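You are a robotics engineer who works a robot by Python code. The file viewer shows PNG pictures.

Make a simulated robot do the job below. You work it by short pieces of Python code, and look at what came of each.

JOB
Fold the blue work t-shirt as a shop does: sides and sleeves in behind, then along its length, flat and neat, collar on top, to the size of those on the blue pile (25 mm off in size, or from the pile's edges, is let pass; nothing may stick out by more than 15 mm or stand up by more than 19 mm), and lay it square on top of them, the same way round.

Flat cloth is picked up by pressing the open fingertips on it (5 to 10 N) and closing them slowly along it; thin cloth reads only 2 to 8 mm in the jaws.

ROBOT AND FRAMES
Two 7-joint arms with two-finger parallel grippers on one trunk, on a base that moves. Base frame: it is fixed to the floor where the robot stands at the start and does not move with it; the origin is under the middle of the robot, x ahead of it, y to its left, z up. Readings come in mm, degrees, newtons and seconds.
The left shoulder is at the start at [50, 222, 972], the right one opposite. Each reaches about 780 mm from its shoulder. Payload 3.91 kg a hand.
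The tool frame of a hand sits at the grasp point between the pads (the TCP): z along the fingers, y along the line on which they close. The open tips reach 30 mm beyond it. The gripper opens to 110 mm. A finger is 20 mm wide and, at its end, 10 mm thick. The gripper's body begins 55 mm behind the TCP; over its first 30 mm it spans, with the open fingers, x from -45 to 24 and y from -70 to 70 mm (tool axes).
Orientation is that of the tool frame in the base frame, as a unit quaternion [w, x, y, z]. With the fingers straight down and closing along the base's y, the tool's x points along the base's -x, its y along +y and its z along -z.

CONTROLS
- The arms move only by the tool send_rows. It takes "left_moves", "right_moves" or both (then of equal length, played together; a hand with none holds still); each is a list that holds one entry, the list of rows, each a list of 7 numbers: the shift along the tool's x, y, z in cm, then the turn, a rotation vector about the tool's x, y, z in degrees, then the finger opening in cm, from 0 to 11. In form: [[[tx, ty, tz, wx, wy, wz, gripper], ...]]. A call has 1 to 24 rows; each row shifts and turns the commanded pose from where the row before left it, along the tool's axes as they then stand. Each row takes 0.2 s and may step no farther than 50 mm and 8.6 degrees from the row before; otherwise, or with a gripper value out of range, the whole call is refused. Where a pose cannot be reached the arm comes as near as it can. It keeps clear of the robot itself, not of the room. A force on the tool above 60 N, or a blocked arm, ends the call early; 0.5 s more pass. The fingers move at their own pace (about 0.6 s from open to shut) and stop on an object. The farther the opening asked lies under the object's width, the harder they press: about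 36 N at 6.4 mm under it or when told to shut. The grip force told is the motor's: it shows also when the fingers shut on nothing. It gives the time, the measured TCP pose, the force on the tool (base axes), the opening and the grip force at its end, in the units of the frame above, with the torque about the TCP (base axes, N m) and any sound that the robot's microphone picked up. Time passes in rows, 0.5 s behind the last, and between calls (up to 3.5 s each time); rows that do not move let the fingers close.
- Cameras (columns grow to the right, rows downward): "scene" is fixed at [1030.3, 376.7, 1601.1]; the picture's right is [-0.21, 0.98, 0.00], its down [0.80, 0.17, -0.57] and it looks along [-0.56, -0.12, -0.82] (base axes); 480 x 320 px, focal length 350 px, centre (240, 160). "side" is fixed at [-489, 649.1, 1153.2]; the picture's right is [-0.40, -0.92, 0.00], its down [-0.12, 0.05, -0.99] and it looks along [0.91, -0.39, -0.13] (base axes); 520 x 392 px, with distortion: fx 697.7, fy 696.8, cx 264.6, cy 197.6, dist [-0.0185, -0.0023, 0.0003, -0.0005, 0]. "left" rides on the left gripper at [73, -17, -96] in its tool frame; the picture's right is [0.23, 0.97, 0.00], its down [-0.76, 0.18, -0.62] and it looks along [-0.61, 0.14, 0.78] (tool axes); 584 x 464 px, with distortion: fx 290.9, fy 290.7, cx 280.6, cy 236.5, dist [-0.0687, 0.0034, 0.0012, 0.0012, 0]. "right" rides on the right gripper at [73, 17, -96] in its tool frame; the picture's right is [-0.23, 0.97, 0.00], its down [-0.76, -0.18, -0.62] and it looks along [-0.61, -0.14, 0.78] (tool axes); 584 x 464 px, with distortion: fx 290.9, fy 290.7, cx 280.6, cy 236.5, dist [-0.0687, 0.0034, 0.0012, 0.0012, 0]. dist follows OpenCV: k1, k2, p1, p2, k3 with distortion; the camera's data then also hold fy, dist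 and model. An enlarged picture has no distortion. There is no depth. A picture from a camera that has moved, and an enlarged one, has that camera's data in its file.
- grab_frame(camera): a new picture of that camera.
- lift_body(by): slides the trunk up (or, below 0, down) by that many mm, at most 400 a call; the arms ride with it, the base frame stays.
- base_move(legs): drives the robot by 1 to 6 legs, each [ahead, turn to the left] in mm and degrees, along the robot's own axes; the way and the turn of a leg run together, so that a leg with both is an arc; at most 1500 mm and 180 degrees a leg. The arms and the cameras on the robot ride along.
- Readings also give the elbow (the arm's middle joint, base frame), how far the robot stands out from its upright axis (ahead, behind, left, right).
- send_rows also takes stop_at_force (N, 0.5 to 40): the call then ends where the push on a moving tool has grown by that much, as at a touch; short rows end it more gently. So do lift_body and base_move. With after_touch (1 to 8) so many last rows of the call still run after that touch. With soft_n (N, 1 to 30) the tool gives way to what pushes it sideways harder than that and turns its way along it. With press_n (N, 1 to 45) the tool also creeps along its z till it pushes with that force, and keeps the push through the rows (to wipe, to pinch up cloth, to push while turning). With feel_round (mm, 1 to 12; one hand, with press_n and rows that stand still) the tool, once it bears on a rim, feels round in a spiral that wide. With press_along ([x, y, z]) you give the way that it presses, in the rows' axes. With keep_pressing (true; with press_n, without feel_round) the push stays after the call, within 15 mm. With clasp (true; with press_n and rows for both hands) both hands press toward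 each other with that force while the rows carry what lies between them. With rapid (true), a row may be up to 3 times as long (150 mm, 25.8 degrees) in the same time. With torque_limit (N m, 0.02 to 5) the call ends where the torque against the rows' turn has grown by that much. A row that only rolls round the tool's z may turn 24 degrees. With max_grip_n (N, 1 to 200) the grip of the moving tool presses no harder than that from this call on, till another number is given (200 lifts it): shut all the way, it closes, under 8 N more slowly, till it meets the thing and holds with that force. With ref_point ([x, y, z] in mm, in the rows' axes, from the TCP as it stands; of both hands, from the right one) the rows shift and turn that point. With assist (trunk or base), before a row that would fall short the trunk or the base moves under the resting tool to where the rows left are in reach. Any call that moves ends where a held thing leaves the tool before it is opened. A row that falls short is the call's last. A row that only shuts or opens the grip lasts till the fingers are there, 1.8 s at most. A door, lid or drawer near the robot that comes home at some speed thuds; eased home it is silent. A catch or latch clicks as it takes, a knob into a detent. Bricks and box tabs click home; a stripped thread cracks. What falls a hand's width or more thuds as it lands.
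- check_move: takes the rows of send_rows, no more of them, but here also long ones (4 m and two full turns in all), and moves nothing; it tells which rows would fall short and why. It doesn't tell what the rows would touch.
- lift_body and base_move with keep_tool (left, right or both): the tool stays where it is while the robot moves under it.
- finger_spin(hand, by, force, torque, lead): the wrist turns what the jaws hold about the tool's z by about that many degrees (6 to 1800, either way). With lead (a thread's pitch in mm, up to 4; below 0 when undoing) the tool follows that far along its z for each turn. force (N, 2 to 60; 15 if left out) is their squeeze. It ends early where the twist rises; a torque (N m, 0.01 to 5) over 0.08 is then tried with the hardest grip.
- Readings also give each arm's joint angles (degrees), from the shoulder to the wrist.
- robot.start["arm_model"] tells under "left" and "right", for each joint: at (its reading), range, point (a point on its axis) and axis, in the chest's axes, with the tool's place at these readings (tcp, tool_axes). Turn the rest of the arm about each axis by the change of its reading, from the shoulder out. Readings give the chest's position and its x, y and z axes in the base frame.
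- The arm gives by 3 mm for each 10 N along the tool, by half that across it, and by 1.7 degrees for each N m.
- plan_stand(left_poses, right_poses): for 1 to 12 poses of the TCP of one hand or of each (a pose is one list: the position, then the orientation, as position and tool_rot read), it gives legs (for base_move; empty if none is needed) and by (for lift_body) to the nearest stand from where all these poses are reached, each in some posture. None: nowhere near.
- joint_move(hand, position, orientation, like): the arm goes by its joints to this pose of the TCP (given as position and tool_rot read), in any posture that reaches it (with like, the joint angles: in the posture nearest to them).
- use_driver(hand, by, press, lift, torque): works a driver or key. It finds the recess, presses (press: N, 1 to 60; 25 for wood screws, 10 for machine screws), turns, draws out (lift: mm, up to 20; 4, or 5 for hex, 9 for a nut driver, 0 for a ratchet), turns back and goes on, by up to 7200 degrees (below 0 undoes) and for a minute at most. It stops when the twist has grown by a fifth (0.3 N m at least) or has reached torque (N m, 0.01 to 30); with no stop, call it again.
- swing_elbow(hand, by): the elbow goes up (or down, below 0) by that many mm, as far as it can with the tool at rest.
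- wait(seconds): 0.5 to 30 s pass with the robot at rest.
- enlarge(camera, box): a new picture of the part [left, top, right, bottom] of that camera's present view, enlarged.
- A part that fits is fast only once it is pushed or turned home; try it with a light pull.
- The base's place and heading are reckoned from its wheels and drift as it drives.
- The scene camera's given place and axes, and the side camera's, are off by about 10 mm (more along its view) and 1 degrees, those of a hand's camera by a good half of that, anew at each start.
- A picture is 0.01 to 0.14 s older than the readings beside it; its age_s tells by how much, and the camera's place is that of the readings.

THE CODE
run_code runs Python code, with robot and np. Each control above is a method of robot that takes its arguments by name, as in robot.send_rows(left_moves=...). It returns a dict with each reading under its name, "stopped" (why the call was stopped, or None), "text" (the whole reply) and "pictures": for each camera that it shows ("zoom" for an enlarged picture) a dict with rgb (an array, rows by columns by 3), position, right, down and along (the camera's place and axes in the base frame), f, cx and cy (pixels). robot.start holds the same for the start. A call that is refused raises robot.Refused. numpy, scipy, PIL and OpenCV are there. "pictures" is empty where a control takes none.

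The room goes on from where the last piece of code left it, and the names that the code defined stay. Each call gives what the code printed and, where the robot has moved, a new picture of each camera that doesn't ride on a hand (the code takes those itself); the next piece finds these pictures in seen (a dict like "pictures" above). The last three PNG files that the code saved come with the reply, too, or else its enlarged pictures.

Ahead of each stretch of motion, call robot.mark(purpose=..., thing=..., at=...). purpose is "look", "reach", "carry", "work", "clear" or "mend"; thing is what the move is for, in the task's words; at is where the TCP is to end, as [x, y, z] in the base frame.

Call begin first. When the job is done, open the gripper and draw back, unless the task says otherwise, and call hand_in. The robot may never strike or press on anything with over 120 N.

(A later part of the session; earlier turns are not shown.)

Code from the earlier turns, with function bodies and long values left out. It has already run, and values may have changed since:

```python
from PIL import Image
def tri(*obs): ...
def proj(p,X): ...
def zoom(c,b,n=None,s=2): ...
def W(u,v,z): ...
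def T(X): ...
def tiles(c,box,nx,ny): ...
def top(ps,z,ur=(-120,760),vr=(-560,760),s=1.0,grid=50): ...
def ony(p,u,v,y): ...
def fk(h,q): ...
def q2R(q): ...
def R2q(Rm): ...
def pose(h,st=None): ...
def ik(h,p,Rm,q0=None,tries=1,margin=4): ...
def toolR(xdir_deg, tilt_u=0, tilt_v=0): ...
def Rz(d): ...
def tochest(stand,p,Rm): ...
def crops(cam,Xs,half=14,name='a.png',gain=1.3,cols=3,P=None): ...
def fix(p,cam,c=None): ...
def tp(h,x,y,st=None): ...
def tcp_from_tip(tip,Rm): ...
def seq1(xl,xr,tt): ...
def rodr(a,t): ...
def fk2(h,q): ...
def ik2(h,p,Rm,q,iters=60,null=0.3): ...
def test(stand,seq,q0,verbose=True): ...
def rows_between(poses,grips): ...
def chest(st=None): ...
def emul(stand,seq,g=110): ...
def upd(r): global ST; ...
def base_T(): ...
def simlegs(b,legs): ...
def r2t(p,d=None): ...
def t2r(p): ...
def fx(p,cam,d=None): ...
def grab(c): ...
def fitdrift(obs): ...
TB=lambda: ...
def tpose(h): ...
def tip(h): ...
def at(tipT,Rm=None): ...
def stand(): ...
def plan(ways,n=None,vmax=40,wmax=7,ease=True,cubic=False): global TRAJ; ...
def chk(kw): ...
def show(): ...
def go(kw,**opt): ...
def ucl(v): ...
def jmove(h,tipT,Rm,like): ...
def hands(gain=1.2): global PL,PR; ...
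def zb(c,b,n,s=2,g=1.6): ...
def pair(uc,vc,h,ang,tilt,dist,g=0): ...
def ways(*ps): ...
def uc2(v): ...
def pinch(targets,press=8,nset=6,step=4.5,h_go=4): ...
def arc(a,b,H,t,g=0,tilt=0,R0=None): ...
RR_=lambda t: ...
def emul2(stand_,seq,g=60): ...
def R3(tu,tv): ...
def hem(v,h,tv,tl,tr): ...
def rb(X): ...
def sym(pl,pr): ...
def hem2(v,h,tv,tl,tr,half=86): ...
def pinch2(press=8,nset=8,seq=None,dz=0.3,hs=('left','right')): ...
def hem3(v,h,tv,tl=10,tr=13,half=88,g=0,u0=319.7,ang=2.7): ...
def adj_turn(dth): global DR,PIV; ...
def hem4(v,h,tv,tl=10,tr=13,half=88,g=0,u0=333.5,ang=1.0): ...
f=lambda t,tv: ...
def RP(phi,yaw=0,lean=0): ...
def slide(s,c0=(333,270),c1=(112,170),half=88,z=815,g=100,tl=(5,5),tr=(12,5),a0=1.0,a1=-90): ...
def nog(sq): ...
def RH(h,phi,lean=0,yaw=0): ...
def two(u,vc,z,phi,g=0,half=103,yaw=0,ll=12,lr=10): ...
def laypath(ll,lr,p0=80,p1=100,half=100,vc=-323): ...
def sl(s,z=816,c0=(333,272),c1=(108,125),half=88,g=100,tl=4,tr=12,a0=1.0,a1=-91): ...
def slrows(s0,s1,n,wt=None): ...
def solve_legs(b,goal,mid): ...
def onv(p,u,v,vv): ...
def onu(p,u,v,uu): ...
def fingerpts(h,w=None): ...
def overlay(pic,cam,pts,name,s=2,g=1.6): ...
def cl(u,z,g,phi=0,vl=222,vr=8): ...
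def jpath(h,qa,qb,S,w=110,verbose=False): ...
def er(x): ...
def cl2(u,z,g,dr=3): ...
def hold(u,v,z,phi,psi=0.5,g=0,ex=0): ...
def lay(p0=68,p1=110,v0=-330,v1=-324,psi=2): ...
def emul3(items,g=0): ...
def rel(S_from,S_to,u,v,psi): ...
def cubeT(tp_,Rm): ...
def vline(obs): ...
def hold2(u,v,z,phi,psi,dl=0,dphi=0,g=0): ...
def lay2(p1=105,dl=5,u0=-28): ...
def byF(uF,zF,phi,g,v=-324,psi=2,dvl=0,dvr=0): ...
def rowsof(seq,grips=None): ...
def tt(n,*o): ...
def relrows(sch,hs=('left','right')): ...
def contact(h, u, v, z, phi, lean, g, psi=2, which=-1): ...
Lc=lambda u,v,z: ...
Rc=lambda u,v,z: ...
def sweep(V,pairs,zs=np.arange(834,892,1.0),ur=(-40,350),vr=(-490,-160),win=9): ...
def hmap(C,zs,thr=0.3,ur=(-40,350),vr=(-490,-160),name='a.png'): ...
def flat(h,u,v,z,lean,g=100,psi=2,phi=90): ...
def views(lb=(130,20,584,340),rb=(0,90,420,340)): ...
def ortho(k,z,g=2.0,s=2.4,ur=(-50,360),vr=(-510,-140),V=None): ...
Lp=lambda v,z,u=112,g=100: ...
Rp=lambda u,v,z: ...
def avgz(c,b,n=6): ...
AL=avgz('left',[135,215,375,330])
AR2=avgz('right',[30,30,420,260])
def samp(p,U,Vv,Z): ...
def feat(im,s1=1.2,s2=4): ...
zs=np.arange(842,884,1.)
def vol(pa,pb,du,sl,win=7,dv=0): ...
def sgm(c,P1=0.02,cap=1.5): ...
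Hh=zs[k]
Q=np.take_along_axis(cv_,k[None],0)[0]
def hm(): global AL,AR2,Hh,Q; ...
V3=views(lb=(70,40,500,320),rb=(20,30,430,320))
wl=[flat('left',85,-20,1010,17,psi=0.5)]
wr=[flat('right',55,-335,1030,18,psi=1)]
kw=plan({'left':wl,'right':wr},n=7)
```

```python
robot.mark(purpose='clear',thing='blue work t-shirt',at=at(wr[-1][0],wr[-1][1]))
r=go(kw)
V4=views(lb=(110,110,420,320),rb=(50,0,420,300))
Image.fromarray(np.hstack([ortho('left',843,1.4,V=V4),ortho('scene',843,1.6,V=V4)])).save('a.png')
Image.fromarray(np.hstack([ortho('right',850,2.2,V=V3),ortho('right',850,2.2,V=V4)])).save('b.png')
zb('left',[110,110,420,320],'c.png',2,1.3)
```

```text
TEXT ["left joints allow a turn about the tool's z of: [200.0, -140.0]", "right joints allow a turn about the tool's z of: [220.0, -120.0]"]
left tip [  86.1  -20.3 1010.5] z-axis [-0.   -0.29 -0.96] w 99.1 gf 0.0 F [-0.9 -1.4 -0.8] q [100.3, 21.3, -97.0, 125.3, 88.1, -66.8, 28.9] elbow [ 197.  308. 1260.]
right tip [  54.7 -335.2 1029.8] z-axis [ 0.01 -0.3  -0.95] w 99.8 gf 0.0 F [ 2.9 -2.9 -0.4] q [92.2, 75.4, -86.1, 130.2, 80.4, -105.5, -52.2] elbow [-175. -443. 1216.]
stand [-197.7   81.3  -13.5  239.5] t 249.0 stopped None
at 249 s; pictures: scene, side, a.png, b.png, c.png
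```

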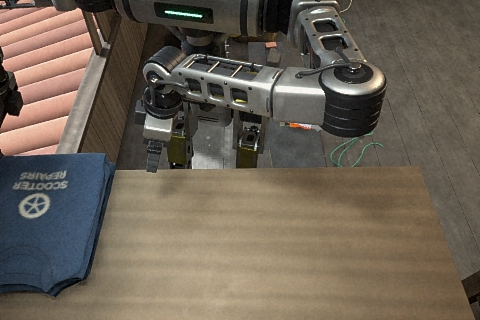

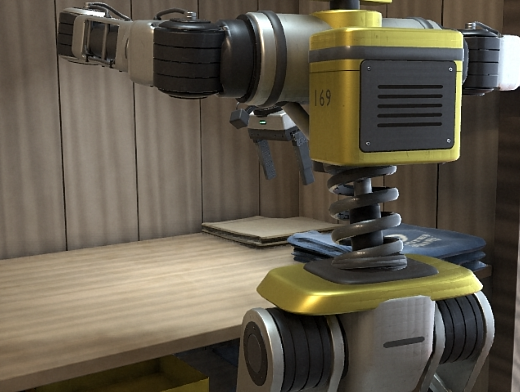

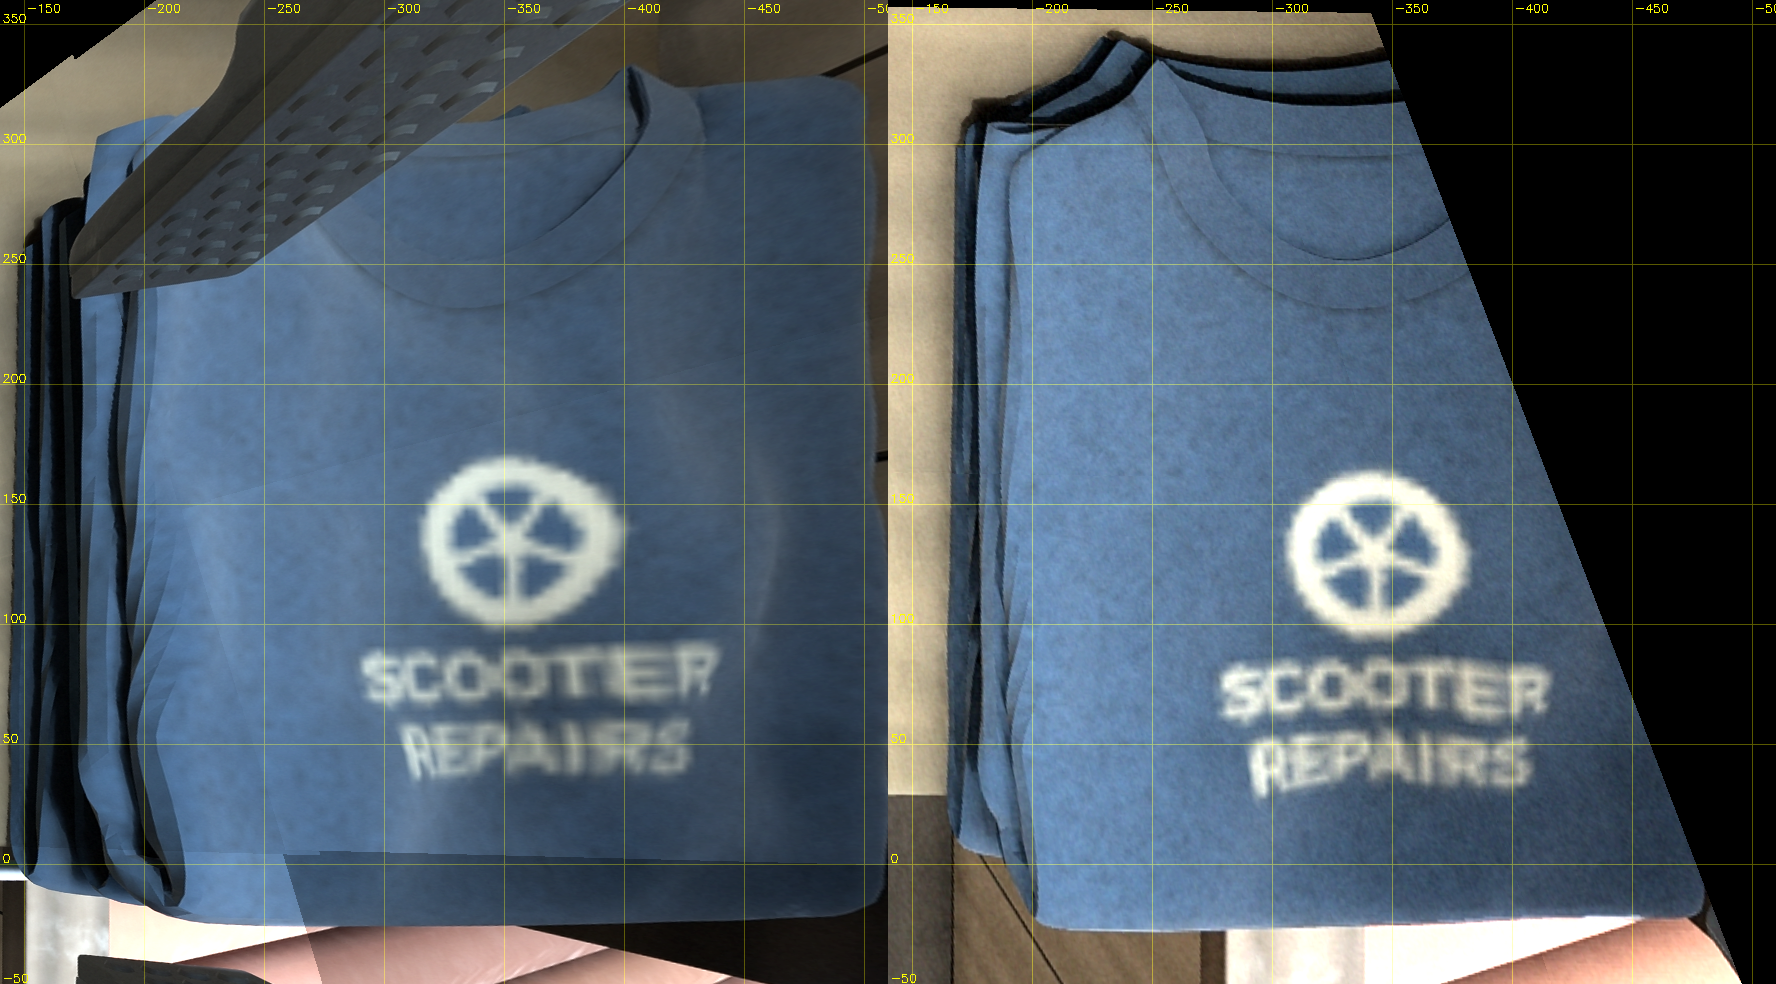

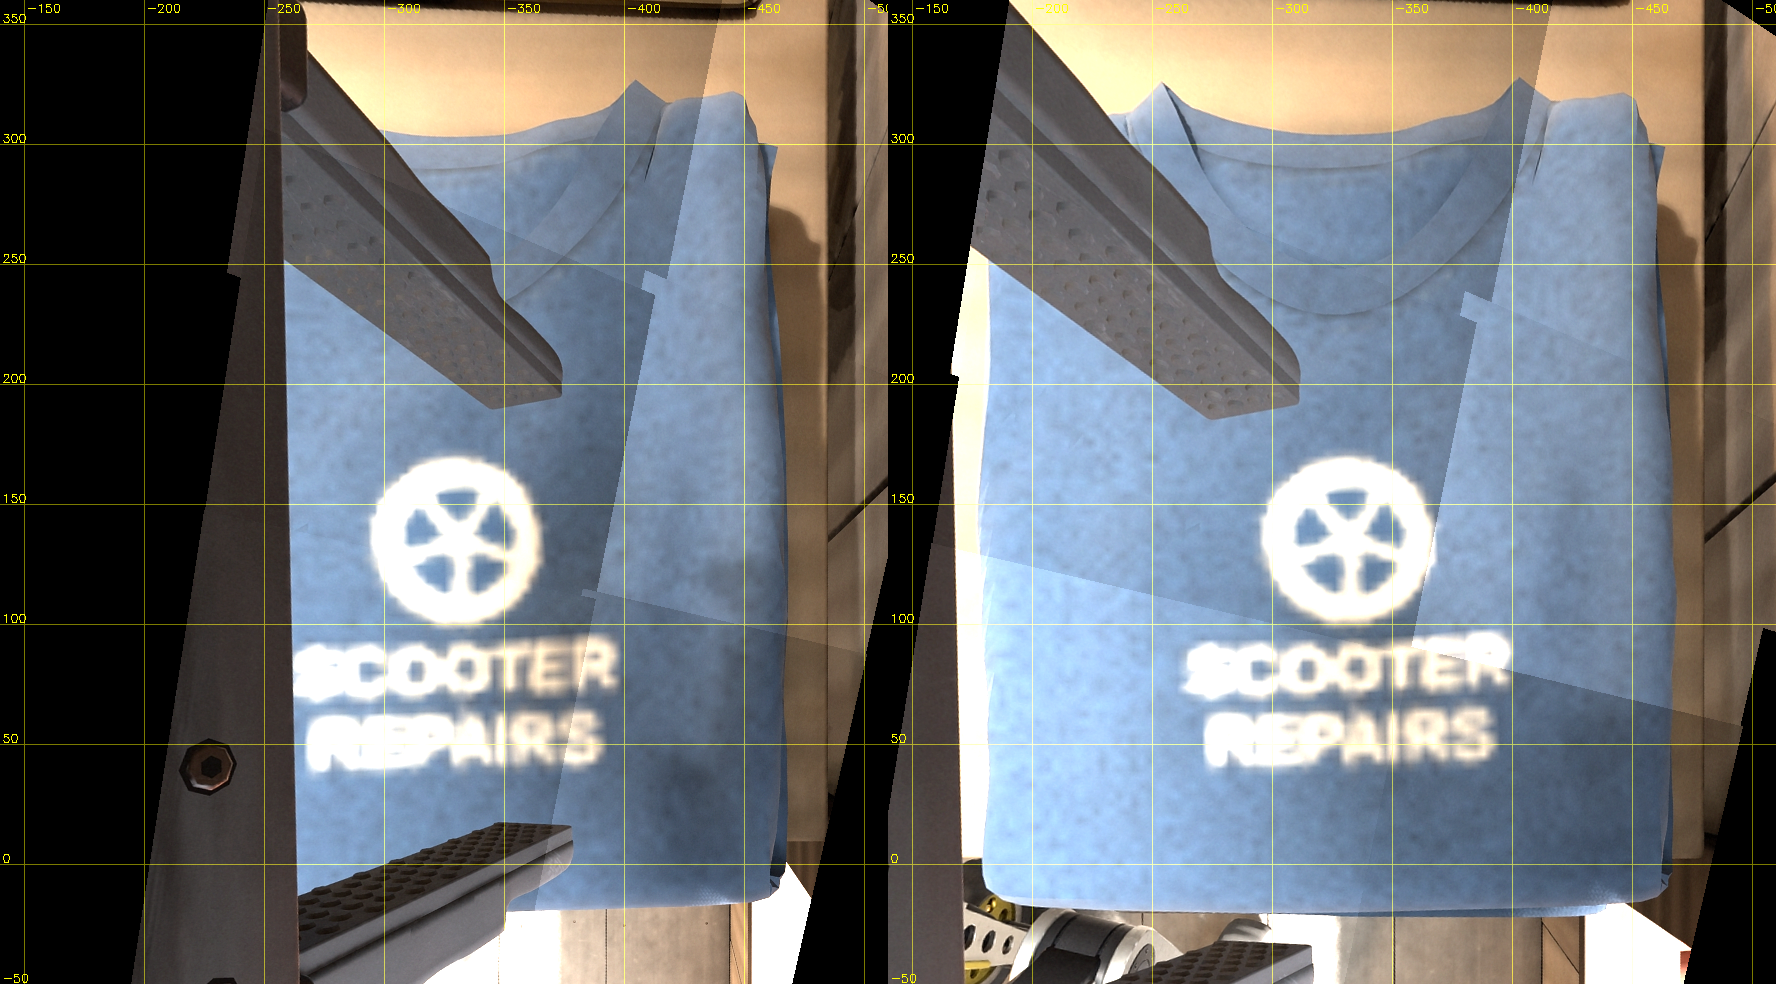

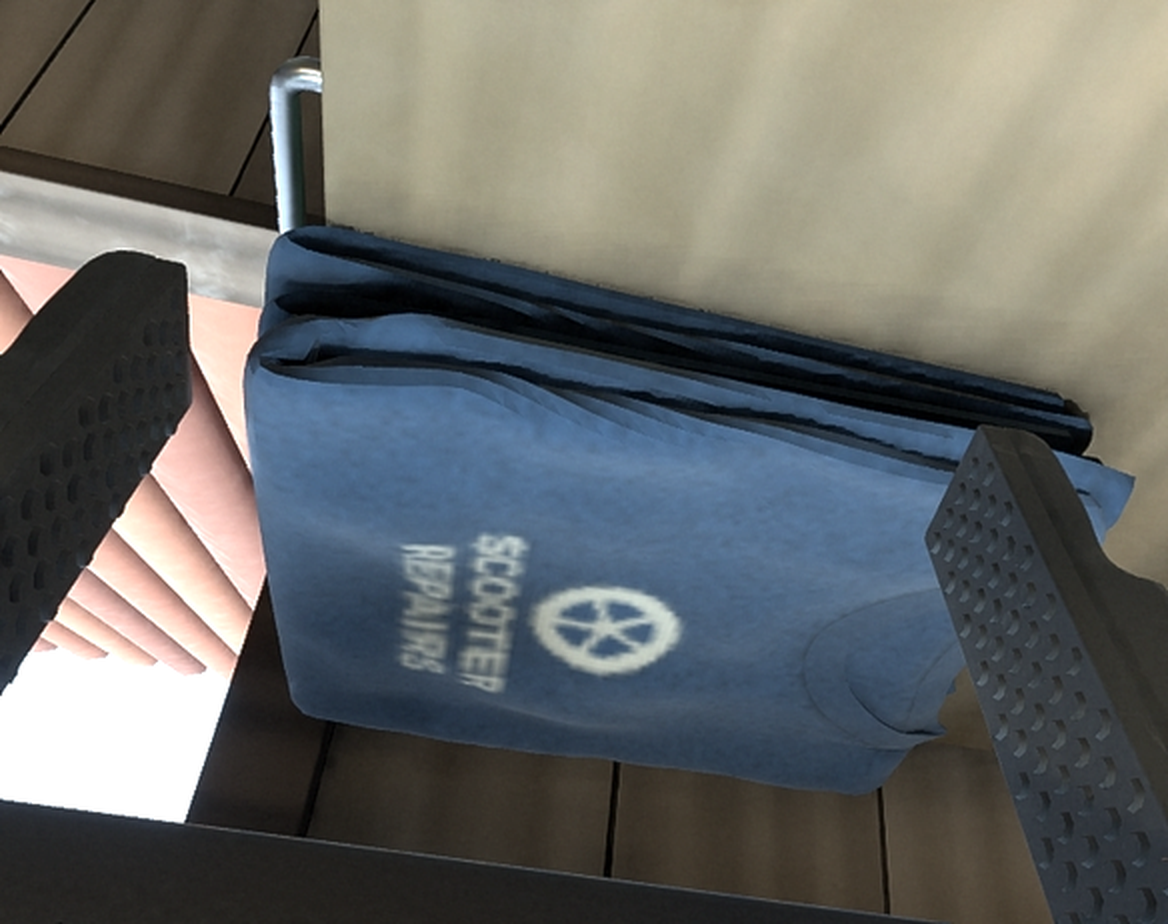

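```python
VV5={'r3':V3['right'],'r4':V4['right'],'l3':V3['left'],'l4':V4['left'],'scene':V4['scene']}
C,zs5=sweep(VV5,[('r3','r4'),('l3','scene'),('r4','scene')],win=9)
H=hmap(C,zs5,thr=0.45)
h=H[('r3','r4')];print('r3r4',np.nanpercentile(h,[10,50,90,98]))
for u in range(310,-20,-20): print('%4d '%u+' '.join('%4.0f'%h[350-u,-160-v] if np.isfinite(h[350-u,-160-v]) else '   .' for v in range(-290,-465,-10)))
```

```text
u\v  -190 -210 -230 -250 -270 -290 -310 -330 -350 -370 -390 -410 -430 -450
 320    .    .    .  852    .    .    .    .    .    .    .    .    .    .
 300    .  854  853  852  859  843    .  839  843  850  851  852  859  857
 280  849  855  851  850  848    .    .  847  847  850  852  852  859  860
 260  855  854  852    .    .    .    .    .  846  850  854    .  855  859
 240  855  853  852    .    .  841    .  844  849  851  851    .  857  860
 220  853  854  852  852    .    .    .    .    .  855  857  856  857  860
 200  853  852  851  852    .  849  850  853  849    .  857  852  856  858
 180  852  853  851  852  852  852  852  852  852    .  857  853  857  857
 160  858  854  852  854  852  852  853    .  858    .  862  859  857  856
 140    .  855  854  854  854  853    .    .    .  859    .  862  859  859
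 120  859  857  855  855  855  854    .    .    .  860  864  864  861  861
 100  862  858  858  856  854  853  852    .    .  862  862  865  857  861
  80  860  860  859  856  856    .    .    .    .    .    .  859  860  865
  60  859  858  856    .    .    .    .    .    .    .  860  859    .  864
  40  860  860  857    .    .  863  856  855  857  856  861  862  861  865
  20  866  862  862    .  864  862  858  855  857  861  862  862  861  865
   0  862  864  867    .  860  863    .    .    .    .  860  860  861  861
median 856.0 pcts [849. 852. 860. 862. 867.]
r3r4 [850. 857. 862. 865.]
 310    .    .    .    .    .    .    .    .    .  842  846  848    .    .    .  855  849    .
 290    .    .    .  844  847  848  848  848  850  851  851  852  852  855  859  859  863    .
 270    .    .    .    .  847  846  846  849  850  851  854  856  856    .    .  860  860  853
 250    .    .    .    .    .    .  847  849  850  851    .    .    .    .  855  859  859  853
 230    .    .    .    .    .    .    .  850  853  856  854  856  856  856  857  860  860  847
 210    .    .    .    .    .    .    .    .  857  857  857  853  852  852  856  858  860  855
 190  850  854  854  853  853  852  854  854    .    .  857    .  849  854  856  858  857  857
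 170  854  854  854  854  854  854  855  856    .    .  859  857  857  856  857  857  857  852
 150  854  854    .    .    .    .    .    .    .    .    .  862  859  859  859  859  856  856
 130  854  856    .    .    .    .    .    .  860  860  862  862  862  861  859  859  859  858
 110  855  855    .    .    .    .    .    .  860  860  865  866  865  861  861  861  861  861
  90  855  857    .    .    .    .    .    .    .    .  862  862  861  857  857  862  865  865
  70    .    .    .    .    .    .    .    .    .    .  860  860  859  856    .  863  867  867
  50    .    .    .    .    .    .    .    .    .    .  860  859  857  859  861  864  865  866
  30  862  860  857  855  855  855  857  857  857  860  862  862  862  862  861  864  865  865
  10  862  861  860  858  857    .    .    .    .  862  861  861  861  861  861  864  865  865
 -10    .    .    .    .    .    .    .    .  857  860  859  858    .    .  861  861  861  848
at 249 s; pictures: a.png
```

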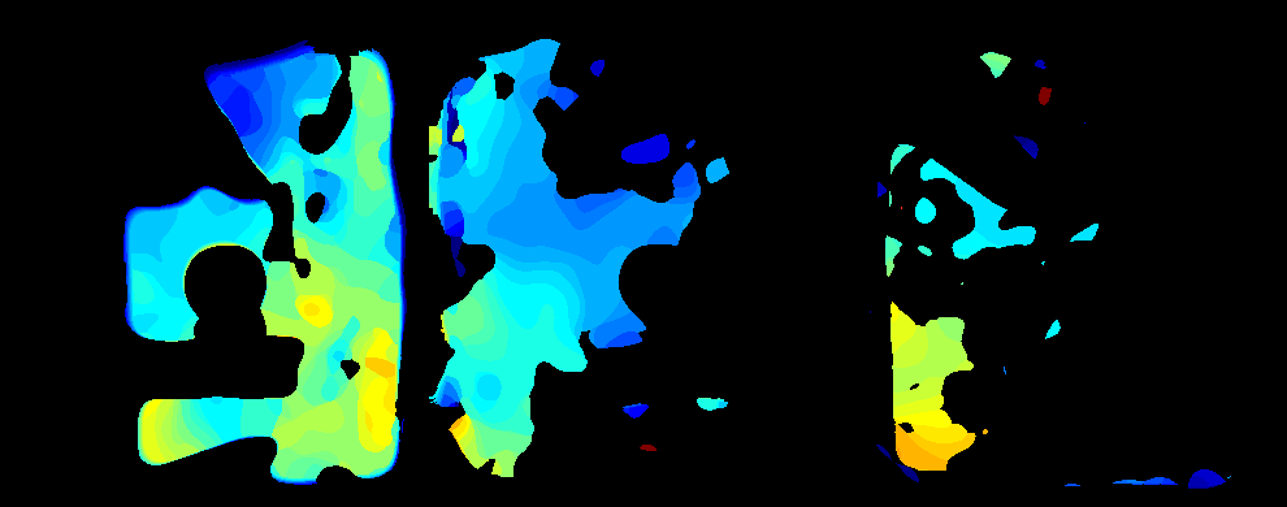

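Request:
hand_in()

```text
Handed in.
```

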